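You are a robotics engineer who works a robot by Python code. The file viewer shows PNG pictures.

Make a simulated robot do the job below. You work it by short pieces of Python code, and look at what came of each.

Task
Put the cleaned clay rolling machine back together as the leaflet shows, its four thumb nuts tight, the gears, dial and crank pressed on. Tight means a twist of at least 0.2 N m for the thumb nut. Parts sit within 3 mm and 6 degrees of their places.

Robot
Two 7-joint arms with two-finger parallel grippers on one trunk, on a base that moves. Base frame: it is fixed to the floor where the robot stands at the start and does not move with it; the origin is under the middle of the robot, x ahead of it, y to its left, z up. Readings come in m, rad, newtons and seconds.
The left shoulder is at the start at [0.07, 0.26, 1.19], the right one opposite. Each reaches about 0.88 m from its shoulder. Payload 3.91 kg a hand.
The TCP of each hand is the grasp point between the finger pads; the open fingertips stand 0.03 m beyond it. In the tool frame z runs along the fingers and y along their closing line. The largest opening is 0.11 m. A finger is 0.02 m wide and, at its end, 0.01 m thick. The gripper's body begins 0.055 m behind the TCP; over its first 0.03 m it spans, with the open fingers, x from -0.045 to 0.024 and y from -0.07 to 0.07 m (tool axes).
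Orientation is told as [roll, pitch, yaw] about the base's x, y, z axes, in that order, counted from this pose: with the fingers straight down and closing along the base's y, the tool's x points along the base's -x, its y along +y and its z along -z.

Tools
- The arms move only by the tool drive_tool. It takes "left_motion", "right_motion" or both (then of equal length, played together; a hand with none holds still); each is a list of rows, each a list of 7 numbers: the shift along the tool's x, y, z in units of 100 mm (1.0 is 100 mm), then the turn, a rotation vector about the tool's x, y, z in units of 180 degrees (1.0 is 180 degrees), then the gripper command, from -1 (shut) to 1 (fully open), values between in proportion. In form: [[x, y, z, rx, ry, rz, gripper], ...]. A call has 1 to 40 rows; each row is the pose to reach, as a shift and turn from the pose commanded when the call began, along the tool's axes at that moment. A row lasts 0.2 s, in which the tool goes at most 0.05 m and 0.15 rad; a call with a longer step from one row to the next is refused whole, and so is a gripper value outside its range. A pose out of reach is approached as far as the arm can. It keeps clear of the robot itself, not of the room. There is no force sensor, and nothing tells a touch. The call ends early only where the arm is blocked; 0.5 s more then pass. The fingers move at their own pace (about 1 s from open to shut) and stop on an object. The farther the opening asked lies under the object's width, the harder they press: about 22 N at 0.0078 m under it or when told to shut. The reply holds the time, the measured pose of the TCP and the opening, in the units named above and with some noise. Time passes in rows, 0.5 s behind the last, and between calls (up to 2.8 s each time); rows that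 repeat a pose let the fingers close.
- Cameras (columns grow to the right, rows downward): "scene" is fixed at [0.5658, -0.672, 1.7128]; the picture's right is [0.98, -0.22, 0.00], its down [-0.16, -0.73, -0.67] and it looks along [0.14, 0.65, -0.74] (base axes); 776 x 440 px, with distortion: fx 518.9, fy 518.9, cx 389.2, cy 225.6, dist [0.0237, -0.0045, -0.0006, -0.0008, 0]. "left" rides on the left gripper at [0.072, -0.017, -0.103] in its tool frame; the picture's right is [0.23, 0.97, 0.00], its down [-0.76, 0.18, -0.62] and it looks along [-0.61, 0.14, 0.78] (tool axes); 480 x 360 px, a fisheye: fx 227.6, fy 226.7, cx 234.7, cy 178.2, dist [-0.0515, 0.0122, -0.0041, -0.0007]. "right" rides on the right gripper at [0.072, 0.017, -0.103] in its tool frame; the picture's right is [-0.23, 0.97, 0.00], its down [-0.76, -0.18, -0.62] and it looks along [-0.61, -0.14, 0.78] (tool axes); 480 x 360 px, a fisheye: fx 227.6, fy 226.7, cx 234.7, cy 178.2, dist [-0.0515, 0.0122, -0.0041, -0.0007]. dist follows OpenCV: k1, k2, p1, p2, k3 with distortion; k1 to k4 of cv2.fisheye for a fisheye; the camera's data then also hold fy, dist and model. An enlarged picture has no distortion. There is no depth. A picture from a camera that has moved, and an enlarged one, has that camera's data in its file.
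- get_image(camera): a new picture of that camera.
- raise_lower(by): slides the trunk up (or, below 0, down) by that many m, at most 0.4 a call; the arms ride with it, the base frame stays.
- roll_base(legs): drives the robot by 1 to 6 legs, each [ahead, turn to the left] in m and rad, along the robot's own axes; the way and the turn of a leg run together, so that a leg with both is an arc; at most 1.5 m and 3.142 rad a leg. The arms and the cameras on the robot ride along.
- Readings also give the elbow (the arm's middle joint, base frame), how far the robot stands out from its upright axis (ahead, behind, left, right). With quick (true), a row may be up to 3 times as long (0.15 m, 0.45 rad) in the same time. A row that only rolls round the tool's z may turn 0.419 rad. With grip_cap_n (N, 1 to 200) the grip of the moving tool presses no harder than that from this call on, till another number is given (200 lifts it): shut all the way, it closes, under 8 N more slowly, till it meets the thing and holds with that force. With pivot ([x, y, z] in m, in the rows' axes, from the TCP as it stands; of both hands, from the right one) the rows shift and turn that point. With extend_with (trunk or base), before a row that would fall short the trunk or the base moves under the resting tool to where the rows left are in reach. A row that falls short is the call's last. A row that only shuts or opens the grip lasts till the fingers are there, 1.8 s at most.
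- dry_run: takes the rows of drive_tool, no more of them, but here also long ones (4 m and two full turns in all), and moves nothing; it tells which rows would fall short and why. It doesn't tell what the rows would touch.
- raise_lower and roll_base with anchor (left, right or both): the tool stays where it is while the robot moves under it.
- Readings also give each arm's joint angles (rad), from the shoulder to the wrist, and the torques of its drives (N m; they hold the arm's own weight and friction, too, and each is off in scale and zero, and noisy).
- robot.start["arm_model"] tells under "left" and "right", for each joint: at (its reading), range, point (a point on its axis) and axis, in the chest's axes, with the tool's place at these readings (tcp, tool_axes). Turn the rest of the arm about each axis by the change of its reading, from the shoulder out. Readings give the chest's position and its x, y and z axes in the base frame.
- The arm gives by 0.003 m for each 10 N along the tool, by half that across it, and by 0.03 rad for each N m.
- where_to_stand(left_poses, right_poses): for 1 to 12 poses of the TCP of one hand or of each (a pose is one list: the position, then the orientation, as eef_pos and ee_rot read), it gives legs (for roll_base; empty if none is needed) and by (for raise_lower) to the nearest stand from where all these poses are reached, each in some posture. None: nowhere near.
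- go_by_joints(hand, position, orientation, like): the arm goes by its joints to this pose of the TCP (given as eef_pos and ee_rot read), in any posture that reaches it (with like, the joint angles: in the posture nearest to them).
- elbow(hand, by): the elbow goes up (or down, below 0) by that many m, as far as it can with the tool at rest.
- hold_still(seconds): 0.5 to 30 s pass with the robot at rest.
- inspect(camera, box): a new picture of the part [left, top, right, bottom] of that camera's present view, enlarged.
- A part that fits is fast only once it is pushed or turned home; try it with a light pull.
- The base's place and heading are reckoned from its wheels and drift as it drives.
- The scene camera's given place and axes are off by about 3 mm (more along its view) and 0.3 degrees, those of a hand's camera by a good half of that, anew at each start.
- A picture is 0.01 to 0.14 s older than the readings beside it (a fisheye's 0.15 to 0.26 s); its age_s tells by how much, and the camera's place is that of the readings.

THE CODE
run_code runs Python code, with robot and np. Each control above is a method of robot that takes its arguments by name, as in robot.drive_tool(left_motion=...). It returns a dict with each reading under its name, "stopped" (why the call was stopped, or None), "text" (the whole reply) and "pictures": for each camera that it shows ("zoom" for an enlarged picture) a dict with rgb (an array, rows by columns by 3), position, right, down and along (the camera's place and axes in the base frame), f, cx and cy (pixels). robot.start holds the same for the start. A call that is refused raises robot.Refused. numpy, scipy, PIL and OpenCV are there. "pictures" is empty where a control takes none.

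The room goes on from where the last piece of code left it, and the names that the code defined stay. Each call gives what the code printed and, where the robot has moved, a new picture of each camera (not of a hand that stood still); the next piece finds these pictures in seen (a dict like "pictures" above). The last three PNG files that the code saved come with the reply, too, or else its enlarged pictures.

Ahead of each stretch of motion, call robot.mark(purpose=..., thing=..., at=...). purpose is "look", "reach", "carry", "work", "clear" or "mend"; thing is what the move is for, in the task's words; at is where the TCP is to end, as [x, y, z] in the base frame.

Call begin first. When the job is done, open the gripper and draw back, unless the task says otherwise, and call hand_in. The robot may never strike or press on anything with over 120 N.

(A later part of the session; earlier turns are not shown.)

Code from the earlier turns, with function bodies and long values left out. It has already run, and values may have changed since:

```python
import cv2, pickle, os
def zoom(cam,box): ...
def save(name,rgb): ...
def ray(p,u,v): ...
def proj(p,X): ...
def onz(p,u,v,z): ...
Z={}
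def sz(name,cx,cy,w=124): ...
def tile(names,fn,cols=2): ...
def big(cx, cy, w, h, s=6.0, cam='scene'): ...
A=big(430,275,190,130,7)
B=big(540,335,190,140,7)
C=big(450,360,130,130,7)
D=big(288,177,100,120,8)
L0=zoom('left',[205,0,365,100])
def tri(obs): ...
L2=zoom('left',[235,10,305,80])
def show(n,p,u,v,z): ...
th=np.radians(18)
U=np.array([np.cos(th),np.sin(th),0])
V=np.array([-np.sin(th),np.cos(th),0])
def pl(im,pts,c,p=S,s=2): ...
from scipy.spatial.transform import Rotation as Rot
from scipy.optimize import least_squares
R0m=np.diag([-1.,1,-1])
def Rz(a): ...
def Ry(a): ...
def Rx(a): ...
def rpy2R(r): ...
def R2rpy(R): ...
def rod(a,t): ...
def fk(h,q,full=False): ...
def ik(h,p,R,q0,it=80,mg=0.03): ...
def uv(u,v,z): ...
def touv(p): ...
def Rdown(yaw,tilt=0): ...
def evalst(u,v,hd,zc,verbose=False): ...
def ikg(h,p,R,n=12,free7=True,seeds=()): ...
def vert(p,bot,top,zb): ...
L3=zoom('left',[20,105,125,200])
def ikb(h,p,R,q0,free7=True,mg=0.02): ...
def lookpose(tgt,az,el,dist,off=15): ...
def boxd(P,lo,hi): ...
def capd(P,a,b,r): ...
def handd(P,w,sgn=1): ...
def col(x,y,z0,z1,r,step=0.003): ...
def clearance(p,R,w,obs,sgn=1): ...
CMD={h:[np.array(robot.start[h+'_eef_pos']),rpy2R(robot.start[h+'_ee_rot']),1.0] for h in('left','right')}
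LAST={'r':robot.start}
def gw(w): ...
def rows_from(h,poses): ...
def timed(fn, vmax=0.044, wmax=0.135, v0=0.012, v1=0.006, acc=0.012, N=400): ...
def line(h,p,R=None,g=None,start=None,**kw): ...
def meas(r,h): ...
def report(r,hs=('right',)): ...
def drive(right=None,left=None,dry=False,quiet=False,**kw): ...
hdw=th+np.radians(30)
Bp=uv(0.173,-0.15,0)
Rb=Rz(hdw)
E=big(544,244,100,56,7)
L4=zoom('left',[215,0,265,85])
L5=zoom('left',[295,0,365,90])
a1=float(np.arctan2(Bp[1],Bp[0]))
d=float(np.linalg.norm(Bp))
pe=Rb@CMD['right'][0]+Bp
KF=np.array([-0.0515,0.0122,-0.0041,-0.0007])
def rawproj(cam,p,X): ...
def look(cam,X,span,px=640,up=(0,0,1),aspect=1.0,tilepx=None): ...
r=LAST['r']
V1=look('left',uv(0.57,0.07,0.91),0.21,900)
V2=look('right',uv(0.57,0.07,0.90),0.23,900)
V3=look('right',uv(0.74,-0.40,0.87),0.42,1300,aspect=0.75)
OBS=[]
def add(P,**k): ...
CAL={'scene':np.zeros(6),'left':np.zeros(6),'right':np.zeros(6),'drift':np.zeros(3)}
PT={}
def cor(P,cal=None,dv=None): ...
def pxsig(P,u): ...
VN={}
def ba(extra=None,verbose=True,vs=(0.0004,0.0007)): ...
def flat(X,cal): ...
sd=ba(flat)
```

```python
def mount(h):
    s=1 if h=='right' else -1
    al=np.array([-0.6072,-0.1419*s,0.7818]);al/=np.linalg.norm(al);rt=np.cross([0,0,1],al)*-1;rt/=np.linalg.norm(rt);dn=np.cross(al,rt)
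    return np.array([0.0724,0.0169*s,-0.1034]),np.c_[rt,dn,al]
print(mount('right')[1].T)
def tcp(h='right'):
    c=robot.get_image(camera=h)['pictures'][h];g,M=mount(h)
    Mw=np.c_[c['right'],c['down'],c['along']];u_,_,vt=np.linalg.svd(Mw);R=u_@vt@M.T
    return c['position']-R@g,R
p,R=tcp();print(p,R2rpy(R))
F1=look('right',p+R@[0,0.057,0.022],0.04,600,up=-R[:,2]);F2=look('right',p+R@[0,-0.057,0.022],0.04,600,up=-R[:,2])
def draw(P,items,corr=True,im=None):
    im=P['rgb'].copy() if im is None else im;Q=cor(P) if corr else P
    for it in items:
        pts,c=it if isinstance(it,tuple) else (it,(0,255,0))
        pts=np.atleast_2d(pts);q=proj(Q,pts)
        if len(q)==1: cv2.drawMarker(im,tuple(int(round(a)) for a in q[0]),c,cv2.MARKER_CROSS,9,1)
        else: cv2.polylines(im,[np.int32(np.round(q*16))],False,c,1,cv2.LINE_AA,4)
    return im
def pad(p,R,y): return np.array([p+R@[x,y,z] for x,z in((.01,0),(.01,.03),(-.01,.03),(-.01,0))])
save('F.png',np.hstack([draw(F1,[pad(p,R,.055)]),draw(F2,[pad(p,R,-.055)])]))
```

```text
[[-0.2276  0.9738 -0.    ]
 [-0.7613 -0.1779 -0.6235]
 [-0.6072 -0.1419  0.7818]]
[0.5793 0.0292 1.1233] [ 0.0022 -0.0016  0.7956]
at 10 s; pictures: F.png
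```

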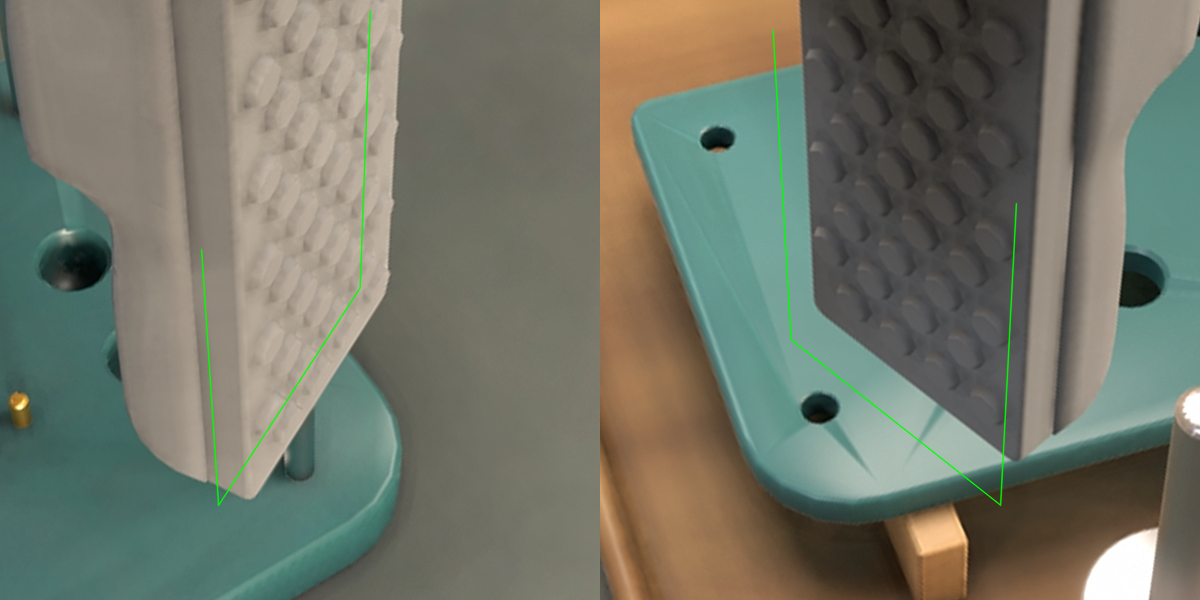

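```python
FOBS=[(F1,(1,1),(248,500),1),(F1,(-1,1),(386,296),1),(F2,(1,-1),(418,462),1),(F2,(-1,-1),(214,304),1),
      (F1,(1,1),(233,0),0),(F1,(-1,1),(399,0),0),(F2,(1,-1),(446,0),0),(F2,(-1,-1),(203,0),0)]
FP=(p.copy(),R.copy());FG={}
def fingres(cal):
    p,R=FP;rows=[];b=[]
    for P,(sx,sy),u,corner in FOBS:
        Q=cor(P,cal);d=R.T@ray(Q,*u);c=R.T@(Q['position']-p)
        if corner:
            e1=np.cross(d,[0,0,1]);e1/=np.linalg.norm(e1);es=[e1,np.cross(d,e1)]
        else:
            e1=np.cross(d,[0,0,1]);es=[e1/np.linalg.norm(e1)]
        for e in es: rows.append(np.array([e[0]*sx,e[1]*sy,e[2]])/0.00025);b.append(e@c/0.00025)
    for i,(m,s) in enumerate([(0.01,0.0006),(0.0555,0.0006),(0.03,0.0015)]): rows.append(np.eye(3)[i]/s);b.append(m/s)
    rows=np.array(rows);b=np.array(b);x=np.linalg.lstsq(rows,b,rcond=None)[0];FG['abc']=x
    return rows@x-b
def extra(X,cal): return np.r_[flat(X,cal),fingres(cal)]
sd=ba(extra);print(fingres(CAL),FG)
for n in ('FL','BR','hL','hR','b1','b2','b4','sp1','pl1'): print(n,touv(PT[n]),np.round(sd[n]*1000,1))
def circ(c,r,n=48,R=np.eye(3)):
    a=np.linspace(0,2*np.pi,n+1);return np.asarray(c)+r*np.c_[np.cos(a),np.sin(a),0*a]@R.T
dz=lambda z:np.array([0,0,z])
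W1=look('right',PT['b1']-dz(.008),0.05,500);W2=look('scene',PT['b1']-dz(.008),0.05,500);W3=look('left',PT['pl1']+U*0.03-dz(.015),0.16,1000,aspect=0.5)
it=[circ(PT['b1'],.0105),circ(PT['b1']-dz(.008),.0105),circ(PT['b1']-dz(.016),.00675),circ(PT['b1'],.0045)]
save('F.png',np.vstack([np.hstack([draw(W1,it),draw(W2,it)]),W3['rgb']]))
```

```text
scene [-7.4  1.1  5.8  2.5  7.2  2.3] +- [2.1 2.  3.3 1.8 2.  1.4]
left [-1.1 -0.1 -2.4  0.9 -0.8 -1.1] +- [1.4 1.3 1.2 1.5 1.6 1.8]
right [1.1 1.  1.2 0.  2.3 1.4] +- [0.3 0.7 1.3 1.7 1.8 1.2]
drift [-1.4194  2.5371 -3.0315] cost 19.40851034624861 239
[-0.7228 -0.2795  0.306   1.3501  0.0592 -0.1872 -0.6959 -0.877   0.6194 -0.4152  0.0674  0.0436 -0.6605  0.0163 -0.3029] {'abc': array([0.0096, 0.0555, 0.0295])}
FL [0.5343 0.1211 0.9905] [0.8 1.  1.2]
BR [0.6082 0.014  0.9903] [0.8 0.9 1.2]
hL [0.5959 0.0812 0.8404] [0.9 0.9 1.3]
hR [0.596  0.0537 0.8403] [0.9 0.9 1.3]
b1 [ 0.9301 -0.4806  0.8414] [1.9 1.4 1.6]
b2 [ 0.9571 -0.5832  0.8415] [2.1 1.6 1.6]
b4 [ 0.9933 -0.3553  0.8414] [2.  1.2 1.6]
sp1 [ 0.6371 -0.4169  0.9548] [1.1 1.1 1.4]
pl1 [ 0.7593 -0.2383  0.8555] [1.2 0.8 1.4]
at 10 s; pictures: F.png
```

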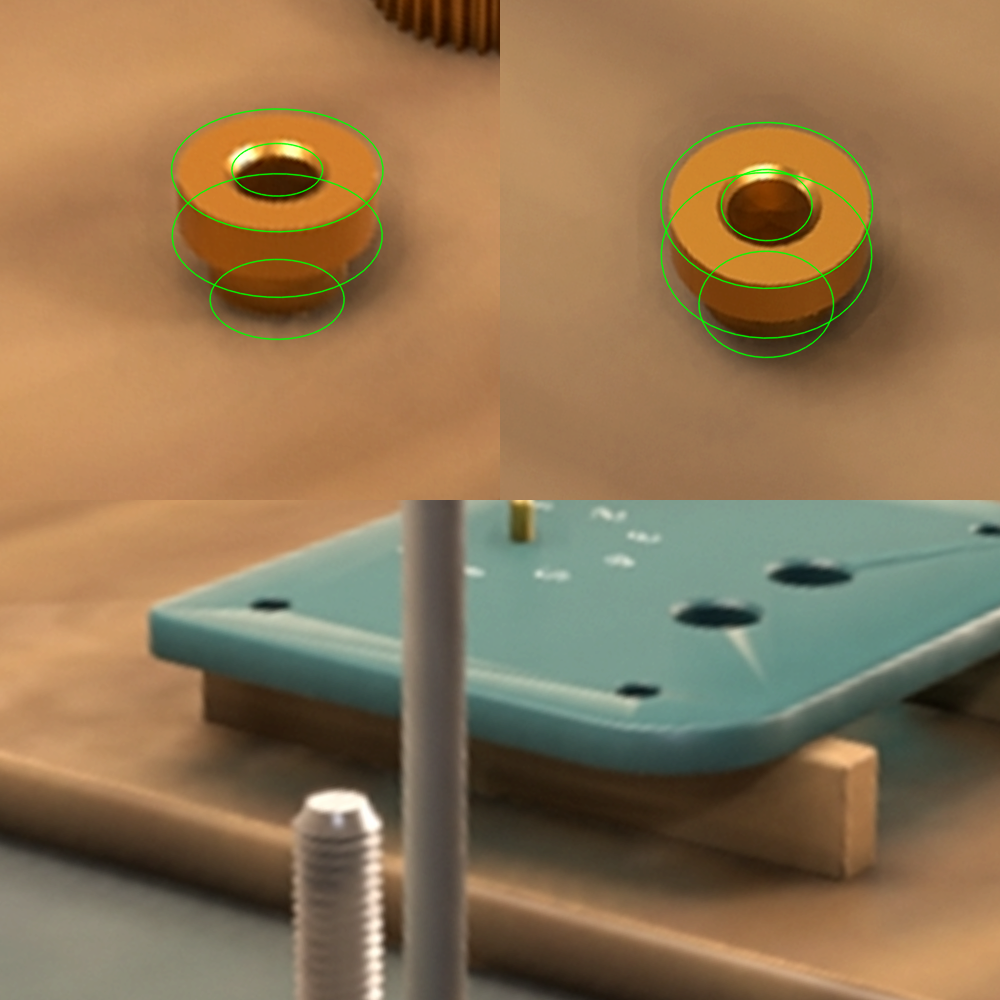

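```python
from scipy.interpolate import BSpline
rad=np.radians
def st2pose(s):
    R=Rdown(th+rad(s[3]),rad(s[4]))@Rx(rad(s[5])); return uv(*s[:3])-R[:,2]*0.03,R,gw(s[6])
def pose2st(p,R,w,yawref):
    e=Rot.from_matrix(Rz(-th)@R@R0m.T).as_euler('ZYX');y=np.degrees(e[0]);y+=360*round((yawref-y)/360)
    return np.r_[touv(p+R[:,2]*0.03),y,np.degrees(e[1]),-np.degrees(e[2]),w]
p,R=tcp();ST=pose2st(p,R,0.11,27);CMD['right']=[p,R,1.0];print(ST,st2pose(ST)[0]-p,np.abs(st2pose(ST)[1]-R).max())
s_=np.array([.5,.1,1,-120,7,3,.05]);print(pose2st(*st2pose(s_)[:2],.05,-100))
def S_(base=None,**k):
    s=np.array(ST if base is None else base,float);ix=dict(u=0,v=1,z=2,yaw=3,tilt=4,roll=5,w=6)
    for n,v in k.items():
        if n=='p': s[:len(v)]=v
        elif n=='d': s[:3]+=v
        elif n[0]=='d': s[ix[n[1:]]]+=v
        else: s[ix[n]]=v
    return s
def spl(ctrl,start=None,**kw):
    c=np.array([ST if start is None else start]+list(ctrl),float);k=min(2,len(c)-1);n=len(c)
    t=np.r_[[0]*k,np.linspace(0,1,n-k+1),[1]*k];b=BSpline(t,c,k)
    return timed(lambda s:st2pose(b(s)),**kw)
# obstacles (world points with radius)
OB={}
def colw(u,v,z0,z1,r): x=uv(u,v,0); return col(x[0],x[1],z0,z1,r,0.004)
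def ring(u,v,z,r): return np.c_[circ(uv(u,v,z),r,12),np.zeros(13)]
def cyl(u,v,z0,z1,r): return np.vstack([ring(u,v,z,r) for z in np.linspace(z0,z1,max(2,int((z1-z0)/0.006)+1))])
ZT=0.8275
for n in('FL','FR','BL','BR'): a=touv(PT[n]);OB[n]=colw(a[0],a[1],0.84,a[2]-0.002,0.003)
for n in('r1','r2'): a=touv(PT[n]);OB[n]=np.vstack([colw(a[0],a[1],0.96,a[2]-0.003,0.004),cyl(a[0],a[1],0.845,0.966,0.013)])
for i in range(4): OB['sp%d'%(i+1)]=cyl(0.6371,-0.4169-0.05*i,ZT,0.955,0.007)
for n,v in(('sc1',-0.4775),('sc2',-0.549)): OB[n]=np.vstack([colw(u,v,ZT,0.95,0.006) for u in(0.738,0.748,0.758)])
a=touv(tri([(cor(B),691,400),(cor(V3),706,198)])[0]);print('handle',a);OB['handle']=cyl(a[0],a[1],ZT,a[2],0.009)
for n,r_ in(('b1',.01),('b2',.01),('b4',.01),('gearB',.0145),('nut1',.0125),('nut3',.0125),('nut4',.0125),('hub',.009)): a=touv(PT[n]);OB[n]=cyl(a[0],a[1],ZT,a[2],r_)
OB['wall']=np.array([list(uv(1.085,v,z))+[0] for v in np.arange(-0.8,0.1,0.02) for z in np.arange(0.82,1.3,0.02)]+[list(uv(1.03,v,1.27))+[0] for v in np.arange(-0.8,0.1,0.02)])
OB['left']=np.array([list(CMD['left'][0]+CMD['left'][1]@[0,y,z])+[0.015] for y in(-.06,.06) for z in(-.05,-.02,0,.02)])
def check(poses,skip=(),held=None):
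    out={}
    seq=[CMD['right']]+list(poses)
    for a,b in zip(seq[:-1],seq[1:]):
      rv=Rot.from_matrix(a[1].T@b[1]).as_rotvec()
      for s in(1/3,2/3,1):
        p=a[0]+(b[0]-a[0])*s;R=a[1]@Rot.from_rotvec(rv*s).as_matrix();w=max((a[2]+(b[2]-a[2])*s+1)*0.055,held[3] if held else 0)
        for n,o in OB.items():
            if n in skip or np.linalg.norm(o[:,:3]-p,axis=1).min()>0.3: continue
            c=clearance(p,R,w,o)
            if held:
                hd_=(capd((o[:,:3]-p)@R,held[0],held[1],held[2])-o[:,3]).min()
                if hd_<c[0]: c=(hd_,'held')
            if n not in out or c[0]<out[n][0]: out[n]=c
    print('clear',{n:(round(float(c[0])*1000,1),c[1]) for n,c in out.items() if c[0]<0.03})
def go(ctrl,dry=False,poses=None,kw={},**k):
    global ST
    ps=poses or spl(ctrl,**k)
    if dry: return drive(right=ps,dry=True)
    r=drive(right=ps,quiet=True,**kw);ST=np.array(ctrl[-1],float);rep(r);return r
LOG=[]
def rep(r):
    p,R=tcp();s=pose2st(p,R,r['right_gripper_width'],ST[3]);pm,Rm=meas(r,'right')
    LOG.append((r,p,R,ST.copy()))
    print('t',r['time'],'tip',np.round(s[:3],4),'ang',np.round(s[3:6],2),'w',s[6],'| err',np.round((s[:3]-ST[:3])*1000,1),np.round(s[3:6]-ST[3:6],2),'| read-cam',np.round(touv(pm-p)*1000,1),'chest',r['chest position'][2])
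    print('   q',r['right_joint angles'],'tq',r['right_joint torques'],'elb',np.round(touv(np.array(r['right_elbow'])),3))
def mark(purpose,thing,s): robot.mark(purpose=purpose,thing=thing,at=[round(float(x),4) for x in st2pose(s)[0]])
b=touv(PT['b1'])
gb=S_(p=[b[0],b[1],b[2]-0.006],yaw=-150,tilt=4,roll=0,w=0.04)
hv=S_(gb,dz=0.03)
ctrl=[S_(hv,u=0.74,v=-0.27,z=1.09,yaw=-70,tilt=0,w=0.08),S_(hv,u=0.90,v=-0.45,z=0.98,yaw=-140,w=0.045),hv]
ps=spl(ctrl);check(ps);drive(right=ps+spl([gb],start=hv),dry=True)
```

```text
[ 0.56   -0.1512  1.0933 27.5858 -0.0938 -0.1242  0.11  ] [ 0. -0.  0.] 4.440892098500626e-16
[   0.5     0.1     1.   -120.      7.      3.      0.05]
handle [ 0.8379 -0.5156  0.8733]
clear {'b1': (25.9, 'tip')}
dry 29 every row is in reach
at 10 s; pictures: scene
```

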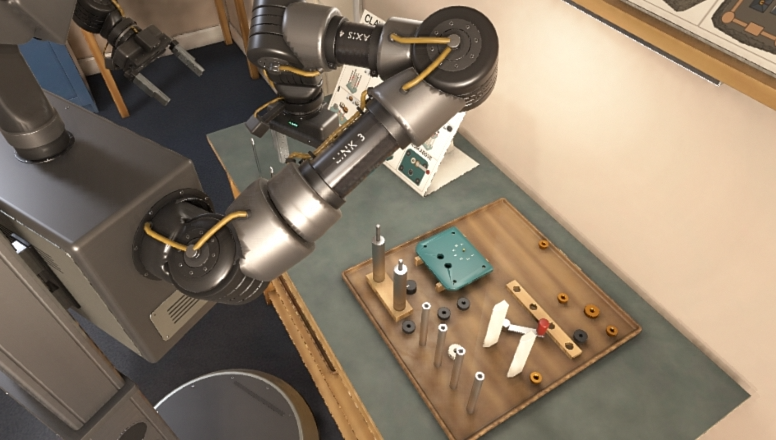

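```python
mark('reach','first lower bush',gb)
r=go(ctrl)
W1=look('right',PT['b1']-dz(.004),0.05,500);W2=look('scene',PT['b1']+dz(.012),0.1,500)
def bush(c): return [circ(c,.01),circ(c-dz(.007),.01),circ(c,.005),c]
p,R=tcp();w=r['right_gripper_width']/2
save('F.png',np.hstack([draw(W1,bush(PT['b1'])),draw(W2,bush(PT['b1'])+[pad(p,R,w),pad(p,R,-w)])]))
print(tcp('left'))
```

```text
t 15.5 tip [ 0.93   -0.4799  0.8637] ang [-150.16    3.77   -0.03] w 0.0401 | err [-0.   0.7 -1.7] [-0.16 -0.23 -0.03] | read-cam [-0.6 -1.5 -0.1] chest 1.1869
   q [1.819, 1.051, -2.224, 1.093, -1.162, 0.304, -1.538] tq [17.91, -3.82, 5.57, -2.93, 0.39, -0.05, 0.0] elb [ 0.684 -0.537  1.22 ]
(array([0.3333, 0.3912, 1.0906]), array([[-0.5283,  0.567 ,  0.632 ],
       [ 0.3638,  0.8237, -0.4349],
       [-0.7672,  0.0002, -0.6414]]))
at 15 s; pictures: scene, right, F.png
```

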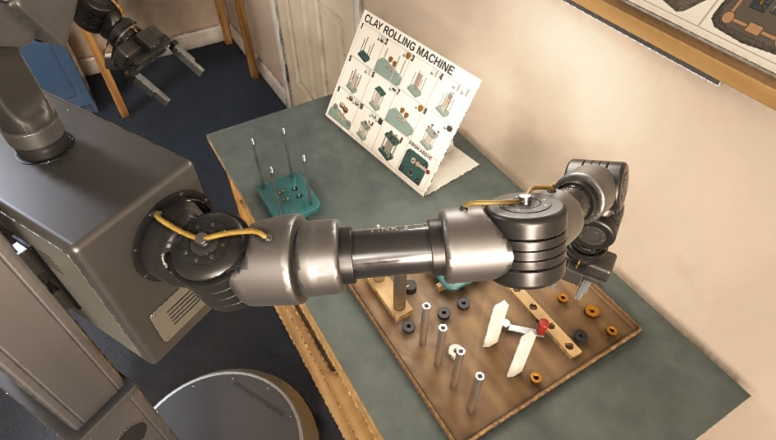

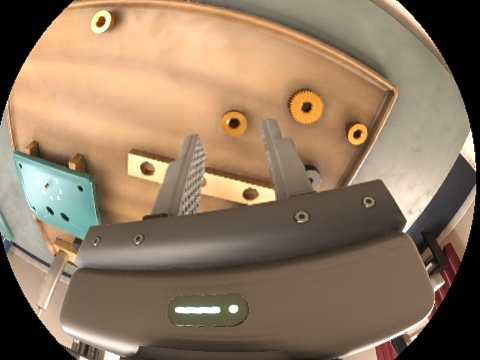

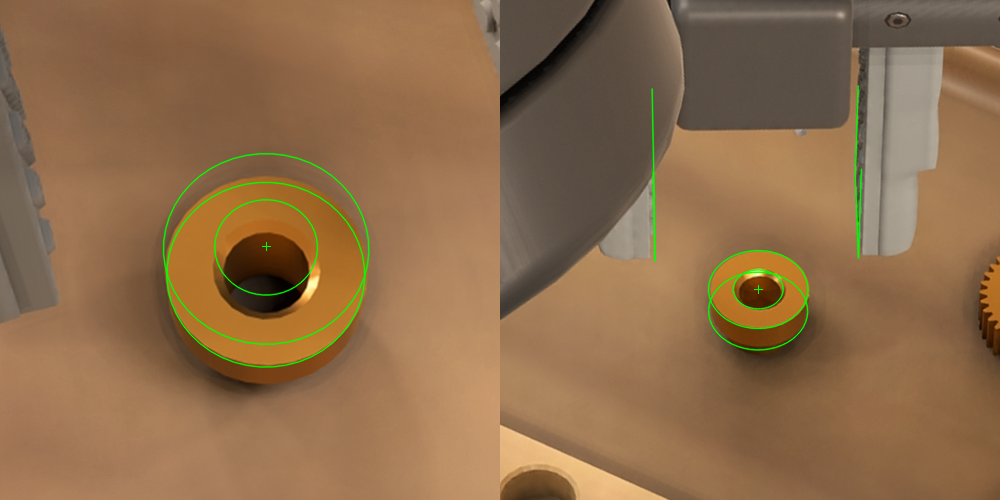

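```python
from scipy.ndimage import gaussian_filter,map_coordinates
from scipy.optimize import minimize
def fitc(P,c,radii,search=0.004,sig=1.5,scale=True,Rn=np.eye(3),arc=None,show=True):
    """fit concentric circles (r or (r,dz)); returns pixel of centre, scale, overlay"""
    Q=cor(P);c=np.array(c,float);c0=proj(Q,c)
    pts=[];ns=[]
    for rr in radii:
        rr=rr if isinstance(rr,tuple) else (rr,0)
        X=circ(c+Rn[:,2]*rr[1],rr[0],96,Rn);q=proj(Q,X);t=np.roll(q[:-1],-1,0)-np.roll(q[:-1],1,0);n=np.c_[t[:,1],-t[:,0]];n/=np.linalg.norm(n,axis=1)[:,None]
        q=q[:-1];m=np.ones(len(q),bool)
        ar=rr[2] if len(rr)>2 else arc
        if ar is not None:
            a=np.degrees(np.arctan2(-(q-q.mean(0))[:,1],(q-q.mean(0))[:,0]));m=((a-ar[0])%360)<=((ar[1]-ar[0])%360)
        pts.append(q[m]-c0);ns.append(n[m])
    pts=np.vstack(pts);ns=np.vstack(ns)
    im=P['rgb'].astype(float)
    gx=gaussian_filter(im,(sig,sig,0),order=(0,1,0));gy=gaussian_filter(im,(sig,sig,0),order=(1,0,0))
    def sc(x,order=1):
        q=c0+x[:2]+pts*(1+(x[2]/100 if scale else 0));co=[q[:,1],q[:,0]]
        g=np.stack([map_coordinates(gx[...,k],co,order=order)*ns[:,0]+map_coordinates(gy[...,k],co,order=order)*ns[:,1] for k in range(3)],1)
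        return -np.sqrt(np.linalg.norm(g,axis=1)+0.3).mean()
    n=search*P['f']/np.linalg.norm(c-Q['position']);st=max(1.5,n/14)
    best=min(((sc(np.array([a,b,0.]),0),a,b) for a in np.arange(-n,n+.1,st) for b in np.arange(-n,n+.1,st)))
    x0=np.array([best[1],best[2],0.]);s=minimize(sc,x0,method='Nelder-Mead',options=dict(initial_simplex=np.vstack([x0,x0+np.eye(3)*1.5]),xatol=.03,fatol=1e-5))
    u=c0+s.x[:2];k=1+(s.x[2]/100 if scale else 0)
    ov=P['rgb'].copy()
    for q in u+pts[::2]*k: cv2.circle(ov,tuple(int(round(a)) for a in q),1,(0,255,0),-1)
    return u,k,ov
def strip(ims,fn='F.png',cols=4):
    h=max(i.shape[0] for i in ims);w=max(i.shape[1] for i in ims);cols=min(cols,len(ims));rows=(len(ims)+cols-1)//cols
    out=np.zeros((h*rows,w*cols,3),np.uint8)
    for k,i in enumerate(ims): out[(k//cols)*h:(k//cols)*h+i.shape[0],(k%cols)*w:(k%cols)*w+i.shape[1]]=i
    save(fn,out)
RAD={'b':[0.01,0.0053],'gearB':[0.0052],'pl':[0.0037],'ph':[0.0077],'h':[0.0077],'sp':[0.007,0.0045],'nut':[0.0125,0.004],'hub':[0.009]}
def radii(n):
    return RAD.get(n) or RAD.get(n[:-1])
def survey(cam,names,addobs=True,span=0.036,px=300,**k):
    ims=[]
    for n in names:
        P=look(cam,PT[n],span,px);u,s,ov=fitc(P,PT[n],radii(n),**k)
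        print(n,'shift mm',np.round((u-proj(cor(P),PT[n]))*span/px*1000,2),'scale',round(s,3));ims.append(ov)
        if addobs: add(P,**{n:(u[0],u[1],0.7)})
    return ims
ims=survey('right',['b1','b2','b4','gearB','pl2','pl3','ph1','ph2'])
strip(ims)
```

```text
b1 shift mm [0.08 2.17] scale 0.984
b2 shift mm [-1.53  1.85] scale 0.986
b4 shift mm [1.01 0.06] scale 0.98
gearB shift mm [-1.08  1.93] scale 1.0
pl2 shift mm [1.3  1.73] scale 0.928
pl3 shift mm [1.15 1.94] scale 0.949
ph1 shift mm [1.25 1.53] scale 1.059
ph2 shift mm [0.98 1.74] scale 1.057
at 15 s; pictures: F.png
```

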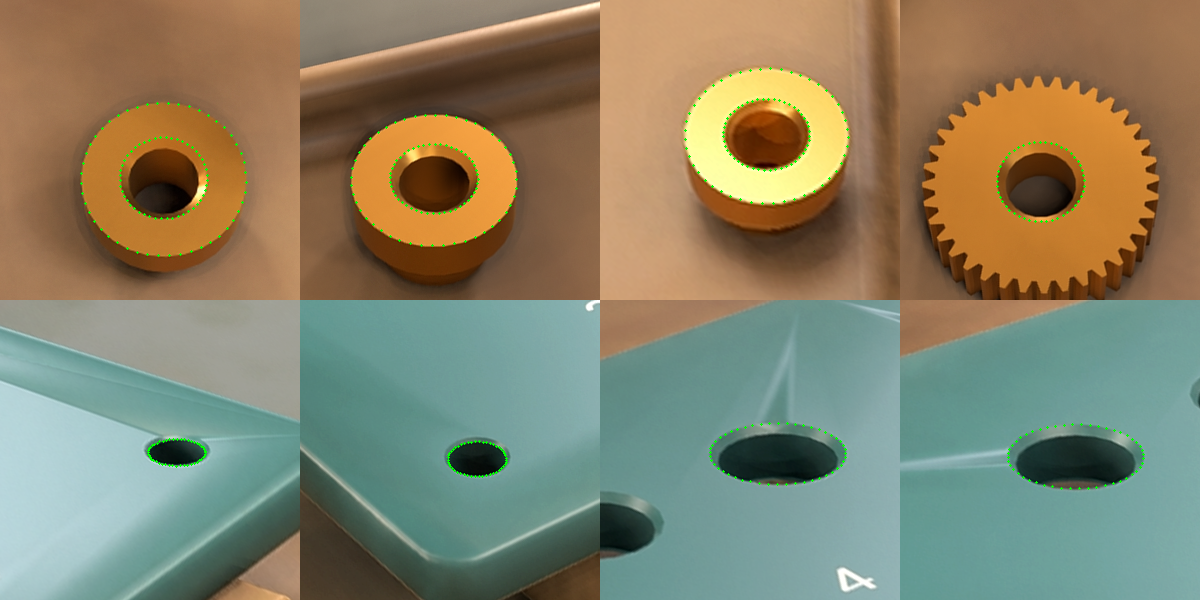

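```python
sd=ba(extra);print(FG,{k:np.round(v*1000,1) for k,v in VN.items()})
for n in ('FL','FR','BL','BR','hL','hR','b1','b2','b4','sp1','pl1','pl2','pl3','pl4','nut1','gearB'): print(n,touv(PT[n]),np.round(sd[n]*1000,1))
for h in('left',):
    print([ (np.round(tcp(h)[0],4)), LAST['r']['left_eef_pos'], V1['position'],robot.get_image(camera='left')['pictures']['left']['position']])
W1=look('right',PT['b2']-dz(.007),0.036,500);c=PT['b2']
W2=look('left',PT['b4']-dz(.007),0.036,500)
def bush(c): return [circ(c,.01),circ(c-dz(.008),.01),circ(c-dz(.014),.006),circ(c,.0053),c]
strip([draw(W1,bush(PT['b2'])),draw(W2,bush(PT['b4']))])
```

```text
scene [-5.1  2.   5.1  3.3  5.4  1.8] +- [1.7 1.8 1.7 1.5 1.5 1.1]
left [-0.7 -0.3 -2.9  1.4  0.2 -1.7] +- [1.1 1.3 1.1 1.2 1.4 1.7]
right [1.  1.5 0.9 0.3 2.9 1.2] +- [0.2 0.7 1.1 1.3 1.2 1.1]
drift [-0.8132  2.7753 -2.8015] cost 24.892395806823743 261
{'abc': array([0.0096, 0.0554, 0.0288])} {('left', 0): array([ 0. , -0.1,  0.1,  0.2,  0.1,  0.1]), ('left', 9.6): array([-0. ,  0.1, -0.2, -0.1, -0. , -0.1]), ('right', 9.6): array([-0. , -0. ,  0.4,  0.1,  0.6, -0.5]), ('right', 15.5): array([ 0.2,  0.3, -0.3, -0.2, -0.4,  0.3])}
FL [0.5342 0.122  0.9902] [0.7 0.8 1.2]
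FR [0.5343 0.0144 0.9901] [0.6 0.7 1.2]
BL [0.6079 0.1219 0.9901] [0.7 0.8 1.2]
BR [0.6085 0.0147 0.9899] [0.6 0.7 1.2]
hL [0.596 0.082 0.84 ] [0.6 0.7 1.1]
hR [0.596  0.0545 0.8398] [0.6 0.7 1.2]
b1 [ 0.9313 -0.4803  0.8405] [0.5 0.4 1.2]
b2 [ 0.9586 -0.583   0.8405] [0.6 0.6 1.2]
b4 [ 0.9941 -0.3544  0.8406] [0.5 0.5 1.2]
sp1 [ 0.6379 -0.4171  0.9541] [0.5 0.5 1.2]
pl1 [ 0.7601 -0.2379  0.8547] [0.4 0.4 1.2]
pl2 [ 0.8339 -0.2379  0.8546] [0.4 0.4 1.2]
pl3 [ 0.8341 -0.3456  0.8546] [0.4 0.4 1.2]
pl4 [ 0.7602 -0.3456  0.8546] [0.4 0.4 1.2]
nut1 [ 0.6304 -0.3781  0.8399] [0.4 0.5 1.2]
gearB [ 0.9615 -0.5307  0.836 ] [0.5 0.5 1.3]
[array([0.3333, 0.3912, 1.0906]), [0.3334, 0.39, 1.0913], array([0.2201, 0.4483, 1.1015]), array([0.2201, 0.4486, 1.1014])]
at 15 s; pictures: F.png
```

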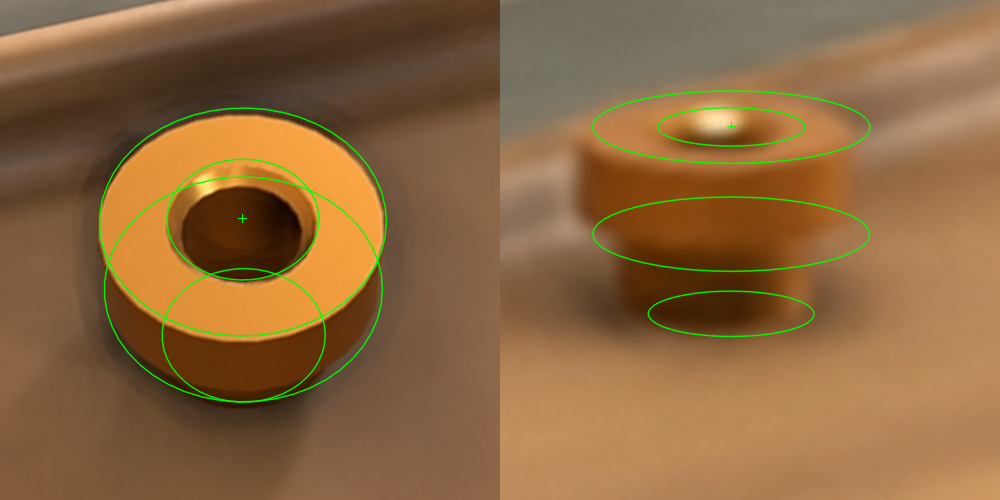

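```python
def cur():
    p,R=tcp();return pose2st(p,R,ST[6],ST[3])
def comp(t):
    e=cur()-ST;e[6]=0;return np.array(t)-e
def grip(w,**kw):
    global ST
    s=S_(w=w);r=drive(right=[st2pose(s)],quiet=True,**kw);ST=s;rep(r);return r
b=touv(PT['b1'])
gb=S_(p=[b[0],b[1],b[2]-0.006],yaw=-150,tilt=4,roll=0,w=0.032)
mark('reach','first lower bush',gb)
r=go([comp(gb)])
print(np.round(cur()-gb,4))
```

```text
t 16.5 tip [ 0.9326 -0.4812  0.8344] ang [-150.12    4.09    0.05] w 0.0321 | err [ 1.2 -0.3 -1.8] [-0.28 -0.14  0.02] | read-cam [-0.9 -1.5 -0.5] chest 1.187
   q [1.738, 1.044, -2.211, 1.072, -1.094, 0.304, -1.527] tq [17.28, -2.35, 5.29, -3.21, 0.23, -0.08, -0.01] elb [ 0.689 -0.535  1.208]
[ 0.0012 -0.0009 -0.0001 -0.1179  0.0891  0.0514  0.    ]
at 17 s; pictures: scene, right
```

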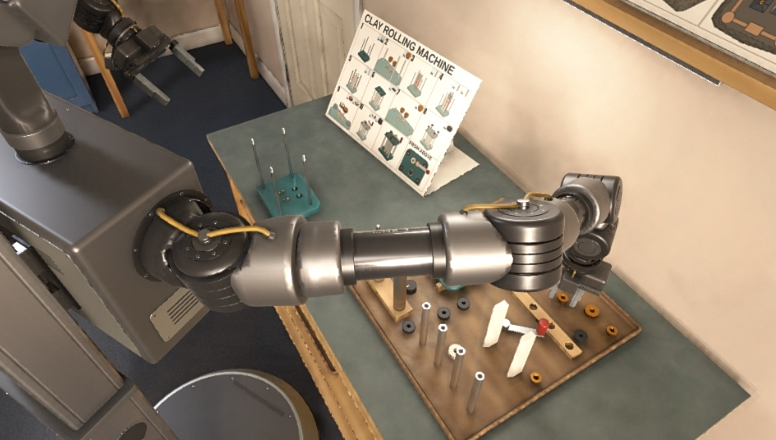

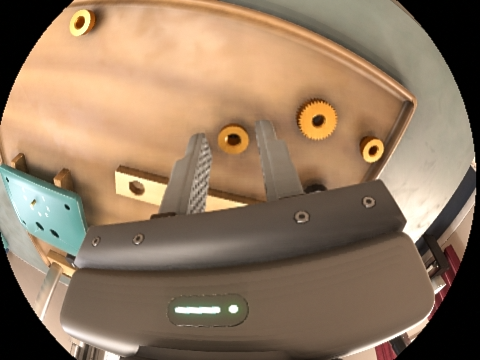

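```python
r=grip(0.0)
p,R=tcp()
W1=look('right',PT['b1'],0.05,500);u,k,ov=fitc(W1,PT['b1'],radii('b1'));X=onz(cor(W1),*u,PT['b1'][2]);print(touv(X),k,'in hand',R.T@(X-p))
W2=look('scene',PT['b1'],0.06,500)
w=r['right_gripper_width']/2
strip([ov,draw(W2,[circ(X,.01),pad(p,R,w),pad(p,R,-w)])])
HELD=R.T@(X-p);HR=R.T.copy()
```

```text
t 17.1 tip [ 0.9307 -0.4815  0.8358] ang [-150.04    4.23    0.05] w 0.019 | err [-0.7 -0.5 -0.4] [-0.2  -0.    0.02] | read-cam [ 1.1 -1.2 -1.7] chest 1.187
   q [1.738, 1.047, -2.21, 1.072, -1.091, 0.305, -1.529] tq [16.71, -3.37, 4.94, -3.31, 0.38, 0.07, -0.08] elb [ 0.687 -0.536  1.205]
[ 0.9306 -0.4814  0.8405] 0.9840399286489682 in hand [ 0.0004 -0.0001  0.0253]
at 17 s; pictures: scene, right, F.png
```

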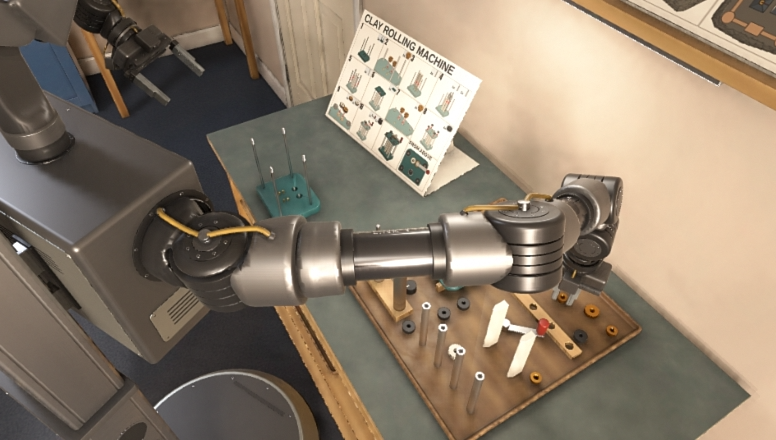

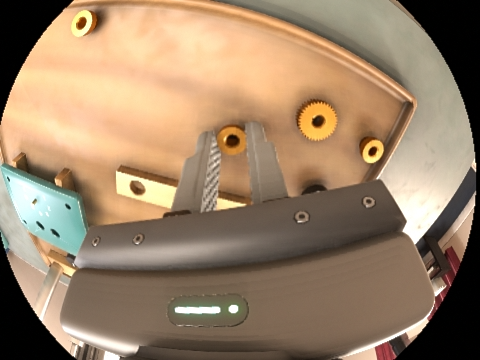

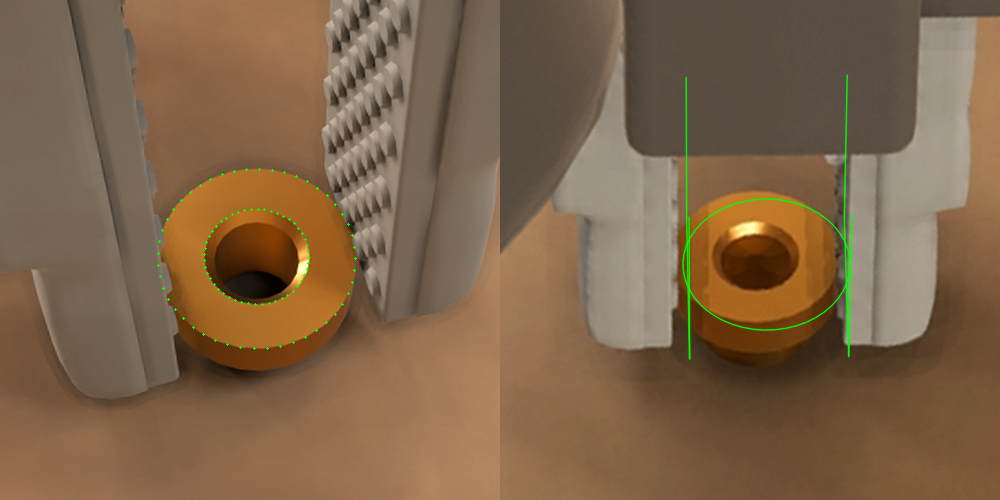

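```python
def fkw(r,h):
    p,R=fk(h,r[h+'_joint angles']);Cx=np.array(r['chest axes']).T
    return np.array(r['chest position'])+Cx@p,Cx@R
for r,p,R,s in LOG:
    print(r['time'],'cam',touv(p),'eef',touv(meas(r,'right')[0]),'fk',touv(fkw(r,'right')[0]),'cmd',touv(st2pose(s)[0]))
    print('    left q',r['left_joint angles'],r['left_eef_pos'],r['chest position'],r['robot x, y, heading'])
print(robot.get_image(camera='left')['pictures']['left']['position'],robot.get_image(camera='left')['pictures']['left']['along'],V1['raw']['along'])
ims=survey('right',['b2','b4','gearB','ph1'],addobs=False)
ims+=survey('scene',['b2','b4','gearB','nut1'],addobs=False)
strip(ims)
```

```text
15.5 cam [ 0.9283 -0.4809  0.8937] eef [ 0.9277 -0.4824  0.8936] fk [ 0.9287 -0.4831  0.8927] cmd [ 0.9283 -0.4816  0.8953]
    left q [2.04, 1.262, -1.859, 2.234, -0.723, 0.476, 1.442] [0.3334, 0.39, 1.0913] [0.2129, -0.0938, 1.1869] [0.2127, -0.0979, 0.797]
16.5 cam [ 0.9307 -0.4823  0.8643] eef [ 0.9298 -0.4838  0.8638] fk [ 0.9289 -0.4832  0.8628] cmd [ 0.9295 -0.4821  0.8661]
    left q [2.04, 1.262, -1.859, 2.234, -0.723, 0.476, 1.442] [0.3334, 0.3901, 1.0912] [0.213, -0.0937, 1.187] [0.2127, -0.0979, 0.797]
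17.1 cam [ 0.9288 -0.4826  0.8658] eef [ 0.9299 -0.4838  0.8641] fk [ 0.9291 -0.4839  0.8629] cmd [ 0.9295 -0.4821  0.8661]
    left q [2.04, 1.262, -1.859, 2.234, -0.723, 0.476, 1.442] [0.3334, 0.39, 1.0913] [0.2129, -0.0938, 1.187] [0.2127, -0.0979, 0.797]
[0.2201 0.4486 1.1014] [ 0.8954 -0.4439 -0.0357] [ 0.8956 -0.4434 -0.036 ]
b2 shift mm [-0.46 -1.36] scale 0.98
b4 shift mm [-0.57  1.67] scale 0.996
gearB shift mm [-0.63 -1.52] scale 0.998
ph1 shift mm [-2.03  0.98] scale 1.058
b2 shift mm [ 0.46 -0.  ] scale 0.992
b4 shift mm [-3.36 -3.62] scale 0.973
gearB shift mm [0.29 0.03] scale 0.999
nut1 shift mm [ 0.13 -0.21] scale 0.991
at 17 s; pictures: F.png
```

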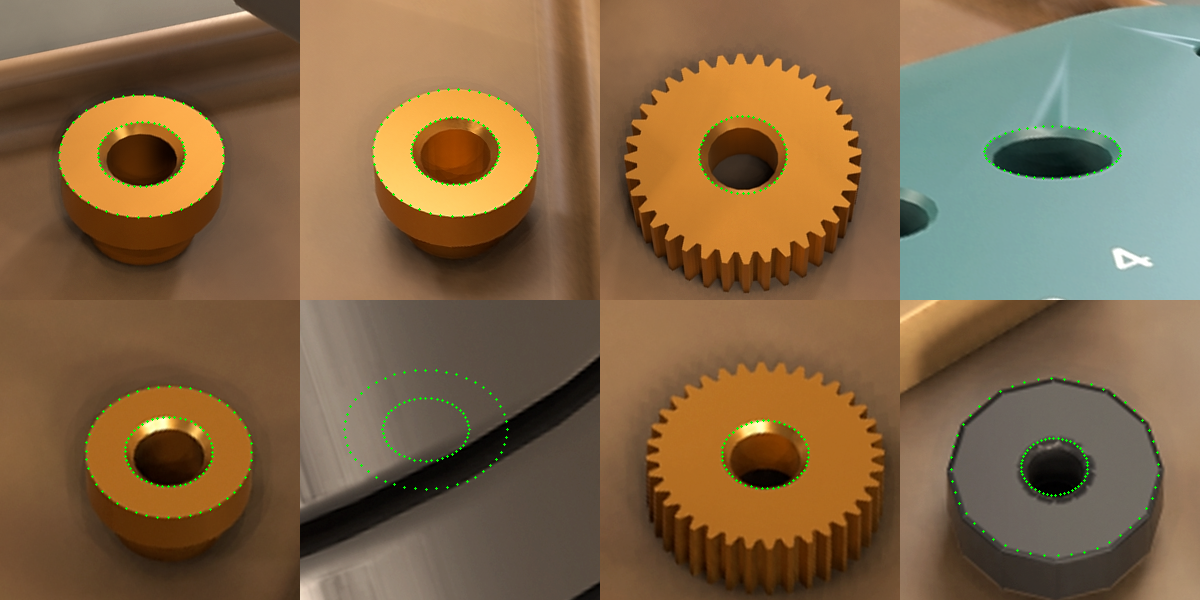

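```python
g=robot.get_image(camera='right');print(g['text'],g['taken'],g['pictures']['right']['age_s'])
def pnp(obs,sp=0.003,sr=0.005):
    def f(x):
        o=[(proj(cor(P,dv=x),X)-u)/pxsig(P,u) for P,X,u in obs];return np.r_[np.concatenate(o),x/np.r_[[sp]*3,[sr]*3]]
    s=least_squares(f,np.zeros(6),x_scale=.001);P=obs[0][0];M=np.c_[P['raw']['right'],P['raw']['down'],P['raw']['along']]
    return s.x,M@s.x[:3],M@s.x[3:],s.fun
obs=[]
for n in ['b2','b4','gearB','ph1','ph2','pl2','pl3']:
    P=look('right',PT[n],0.036,300);u,s,ov=fitc(P,PT[n],radii(n));obs.append((P,PT[n],u))
x,dp,dr,fu=pnp(obs);p,R=tcp();print('dp',touv(dp)*1000,'dr',touv(dr)*1000,np.round(fu,1))
print('tcp true - cam',touv(dp+np.cross(dr,p-P['position']))*1000)
for r,p_,R_,s in LOG: print(np.round(touv(Rot.from_matrix(meas(r,'right')[1]@R_.T).as_rotvec())*1000,1),np.round(touv(Rot.from_matrix(st2pose(s)[1]@R_.T).as_rotvec())*1000,1),np.round(touv(Rot.from_matrix(fkw(r,'right')[1]@R_.T).as_rotvec())*1000,1))
print(p,LOG[-1][1])
print({k:v for k,v in LOG[-1][0]['pictures'].get('right',{}).items() if k!='rgb'}, g['pictures']['right']['position'], seen['right']['position'])
```

```text
taken  0.225
dp [0.3147 1.3358 0.226 ] dr [ 2.9046 -0.0049 -2.1264] [ 0.2 -0.1  0.4  0.   0.1  0.3 -0.4  0.3  0.1  0.   0.2 -0.1 -0.4 -0.4 -0.4 -0.2 -0.2  0.2 -0.7  0. ]
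tcp true - cam [0.278  1.7878 0.1747]
[1.4 0.6 0.8] [ 2.4 -3.2  2.9] [ 0.2 -1.2  2.1]
[1.  4.5 0.1] [ 0.9 -2.3  4.9] [-1.2  2.9  0.3]
[ 2.6  3.6 -0.2] [-0.4 -0.2  3.5] [ 1.1  2.5 -1. ]
[ 1.0324 -0.172   0.8658] [ 1.0324 -0.172   0.8658]
{} [ 1.0883 -0.1354  0.9742] [ 1.0883 -0.1354  0.9742]
at 17 s; pictures: 230_zoom.png, 232_zoom.png, 234_zoom.png
```

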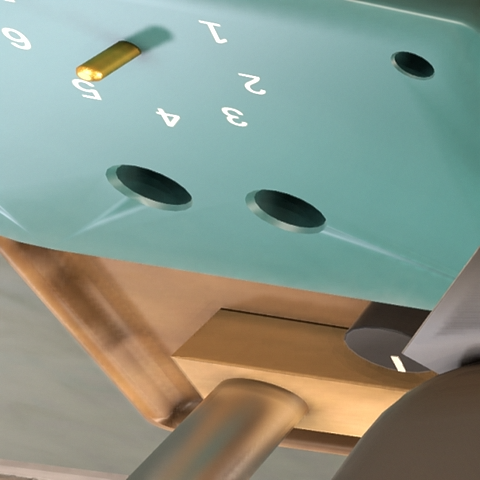

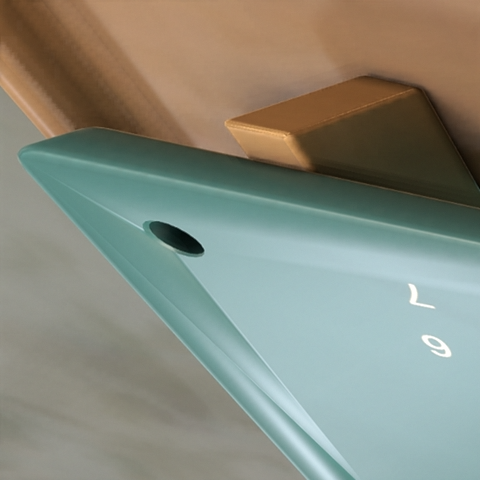

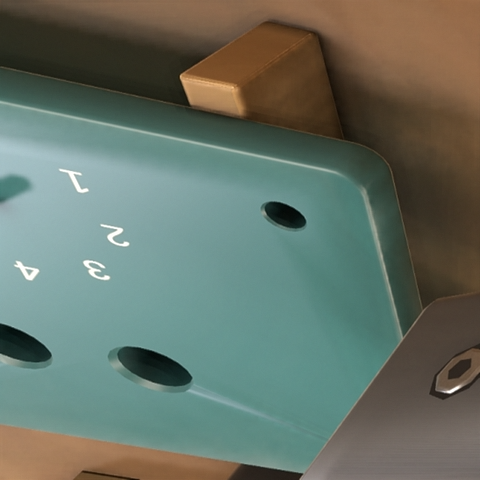

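```python
sd=ba(extra,vs=(0.0009,0.002))
for n in ('FL','FR','BL','BR','hL','hR','b1'): print(n,touv(PT[n]),np.round(sd[n]*1000,1))
OB['leaflet']=np.array([list(uv(0.86-0.063*s+0.25*(z-0.82),-0.083+0.42*s,z))+[0.005] for s in np.linspace(0,1,22) for z in np.arange(0.82,1.16,0.02)])
OB.pop('b1')
def tipfor(X,off,s):
    """state that puts the tool-frame point off at world X"""
    R=st2pose(s)[1];return S_(s,p=touv(X-R@off+R[:,2]*0.03))
pl=tipfor(PT['hL']+dz(0.007),HELD,S_(yaw=-120,tilt=4.2,roll=0))
print(pl)
hv=S_(pl,z=0.925)
ctrl=[S_(z=0.96,du=-0.005),S_(u=0.84,v=-0.33,z=1.05,yaw=-143),S_(hv,u=0.64,v=0.0,z=1.05,yaw=-122),S_(hv,z=1.03),hv]
ps=spl(ctrl);hb=(HELD,HELD+[0,0,0.008],0.01,0.02)
check(ps,held=hb);p2=spl([pl],start=hv);check(ps+p2,held=hb);drive(right=ps+p2,dry=True)
```

```text
scene [-5.   1.3  5.6  2.7  5.5  1.6] +- [2.  1.9 2.3 1.6 1.8 1.4]
left [-0.4 -0.5 -2.9  1.2  0.2 -1.2] +- [1.4 1.4 1.5 1.8 1.9 2.3]
right [1.1 1.3 1.  0.7 2.2 1.6] +- [0.3 0.7 1.2 1.8 1.8 1.4]
drift [-0.1183  2.1647 -2.4512] cost 21.4333531888816 261
FL [0.5345 0.1219 0.99  ] [1.  1.1 1.3]
FR [0.5346 0.0142 0.9899] [0.9 0.9 1.3]
BL [0.6082 0.1218 0.9899] [1.  1.1 1.3]
BR [0.6087 0.0146 0.9897] [0.9 0.9 1.3]
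hL [0.5963 0.0819 0.8396] [0.9 1.  1.3]
hR [0.5963 0.0544 0.8395] [0.9 1.  1.3]
b1 [ 0.9315 -0.4804  0.8406] [0.9 0.8 1.4]
[   0.5963    0.0819    0.8419 -120.        4.2       0.        0.    ]
clear {'gearB': (24.4, 'tip'), 'BR': (26.4, 'body'), 'BL': (26.0, 'fing'), 'FL': (24.7, 'body')}
clear {'gearB': (24.4, 'tip'), 'BR': (15.1, 'body'), 'BL': (10.5, 'flange'), 'FL': (13.4, 'body')}
dry 26 every row is in reach
at 17 s; pictures: scene
```

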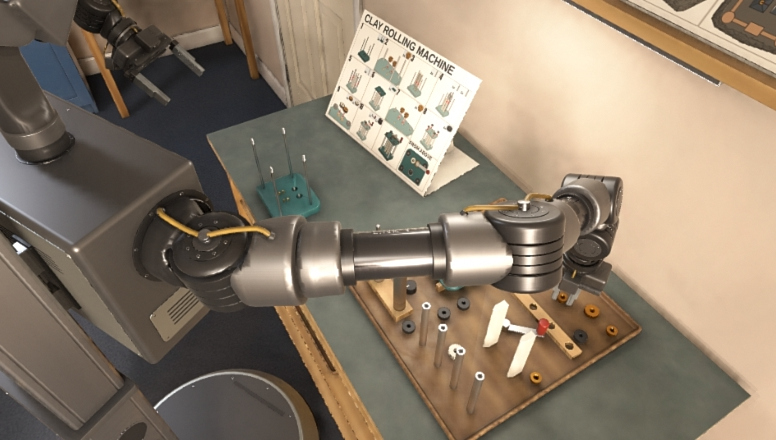

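```python
mark('carry','first lower bush',pl)
r=go(ctrl)
p,R=tcp()
W1=look('right',PT['hL']+dz(0.0)-U*0.02-V*0.015,0.15,800,up=-R[:,0]);W2=look('left',uv(0.57,0.07,0.93),0.22,800)
M=['FL','FR','BL','BR','hL','hR','pLf','pLb','pRf','pRb']
strip([draw(W1,[PT[n] for n in M]),draw(W2,[PT[n] for n in M]+[circ(p+R@HELD,.01)])])
```

```text
t 22.0 tip [0.5977 0.0804 0.9242] ang [-120.09    4.32   -0.01] w 0.019 | err [ 1.3 -1.5 -0.8] [-0.09  0.12 -0.01] | read-cam [ 1.7 -0.6 -0.1] chest 1.1911
   q [1.918, -0.035, -1.97, 1.717, -1.086, 0.216, -0.38] tq [20.3, 2.41, 6.3, -3.35, 0.23, -0.1, -0.01] elb [ 0.655 -0.15   1.306]
at 22 s; pictures: scene, right, F.png
```

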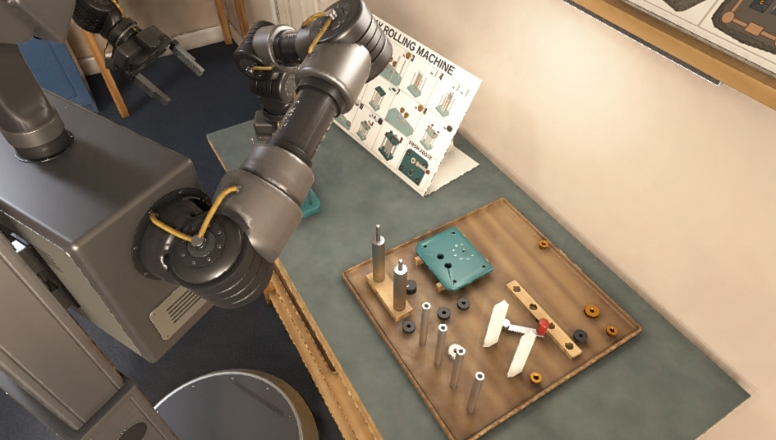

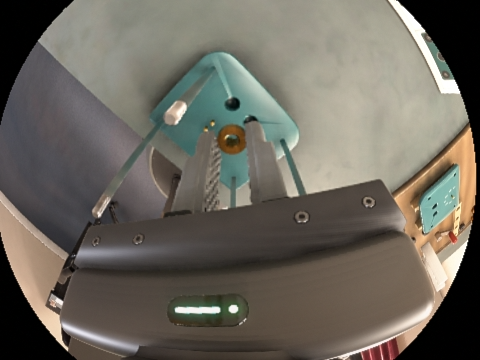

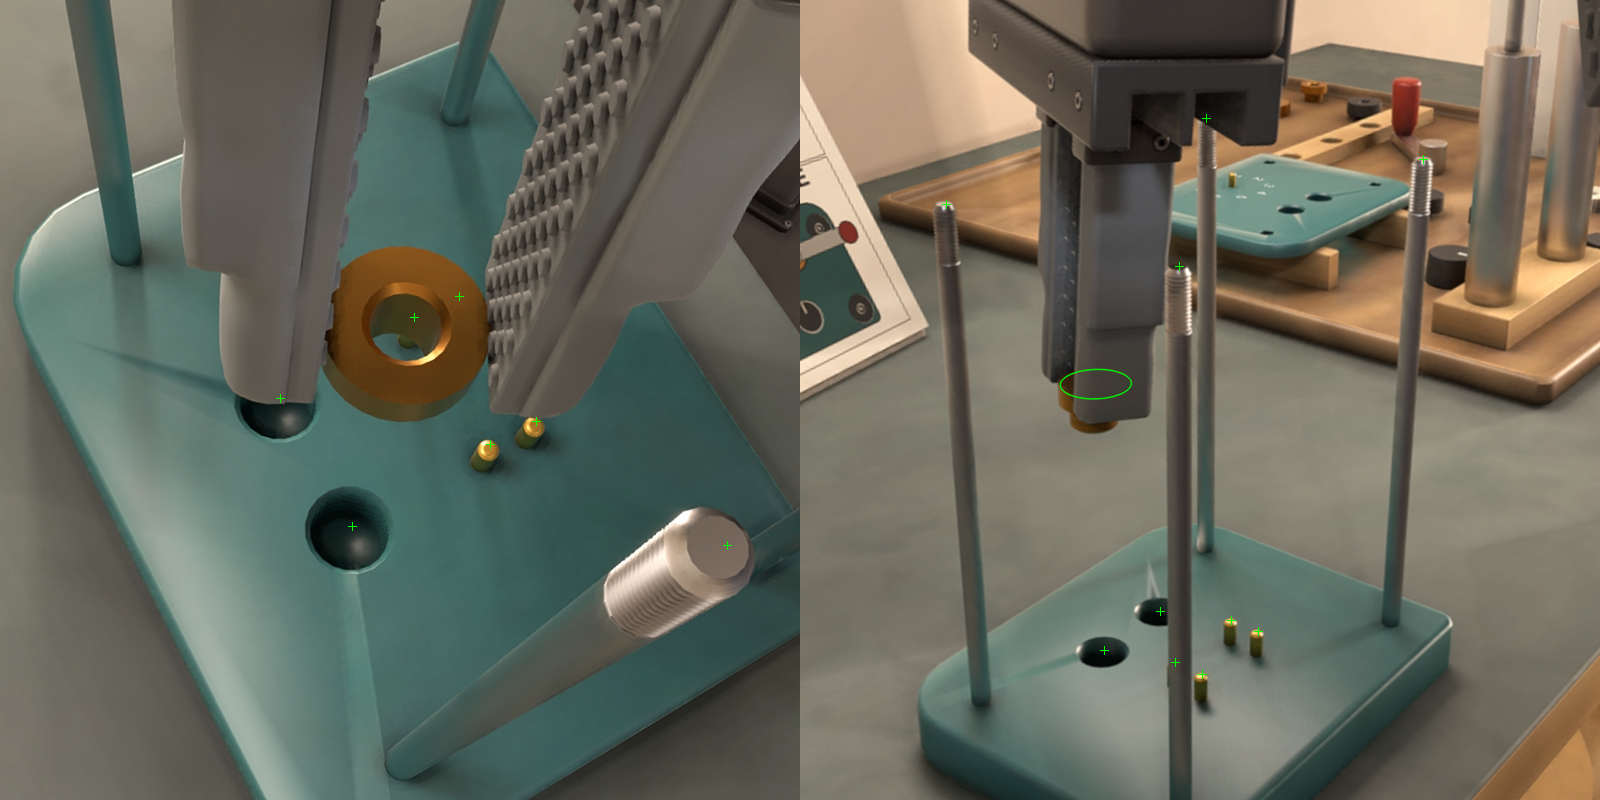

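```python
ims=survey('right',['hL'],search=0.002)
RAD['F']=RAD['B']=[0.0021];RAD['pL']=RAD['pR']=[0.0012]
for n in('BL','FL'):
    P=look('right',PT[n],0.014,300);u,k,ov=fitc(P,PT[n],[0.002,(0.003,-0.001)],search=0.002);ims.append(ov);print(n,u-proj(cor(P),PT[n]),k);Z[n]=(P,u)
for n in('pLb','pLf'):
    P=look('right',PT[n],0.014,300);ims.append(draw(P,[PT[n]]));Z[n]=P
Xh=p+R@HELD
P=look('right',Xh,0.036,300);u,k,ov=fitc(P,Xh,radii('b1'),search=0.002);ims.append(ov);print('held',(u-proj(cor(P),Xh))*0.12,k)
ims.append(look('left',Xh-dz(0.007),0.036,300)['rgb']);ims.append(draw(look('left',PT['hL'],0.036,300),[circ(PT['hL'],0.0077)]))
strip(ims)
```

```text
hL shift mm [-0.51  0.55] scale 1.002
BL [-5.2167 11.6801] 0.9752697012535617
FL [-7.2864 24.282 ] 0.993306747721861
held [-0.0984  0.3167] 0.9855980770816577
at 22 s; pictures: F.png
```

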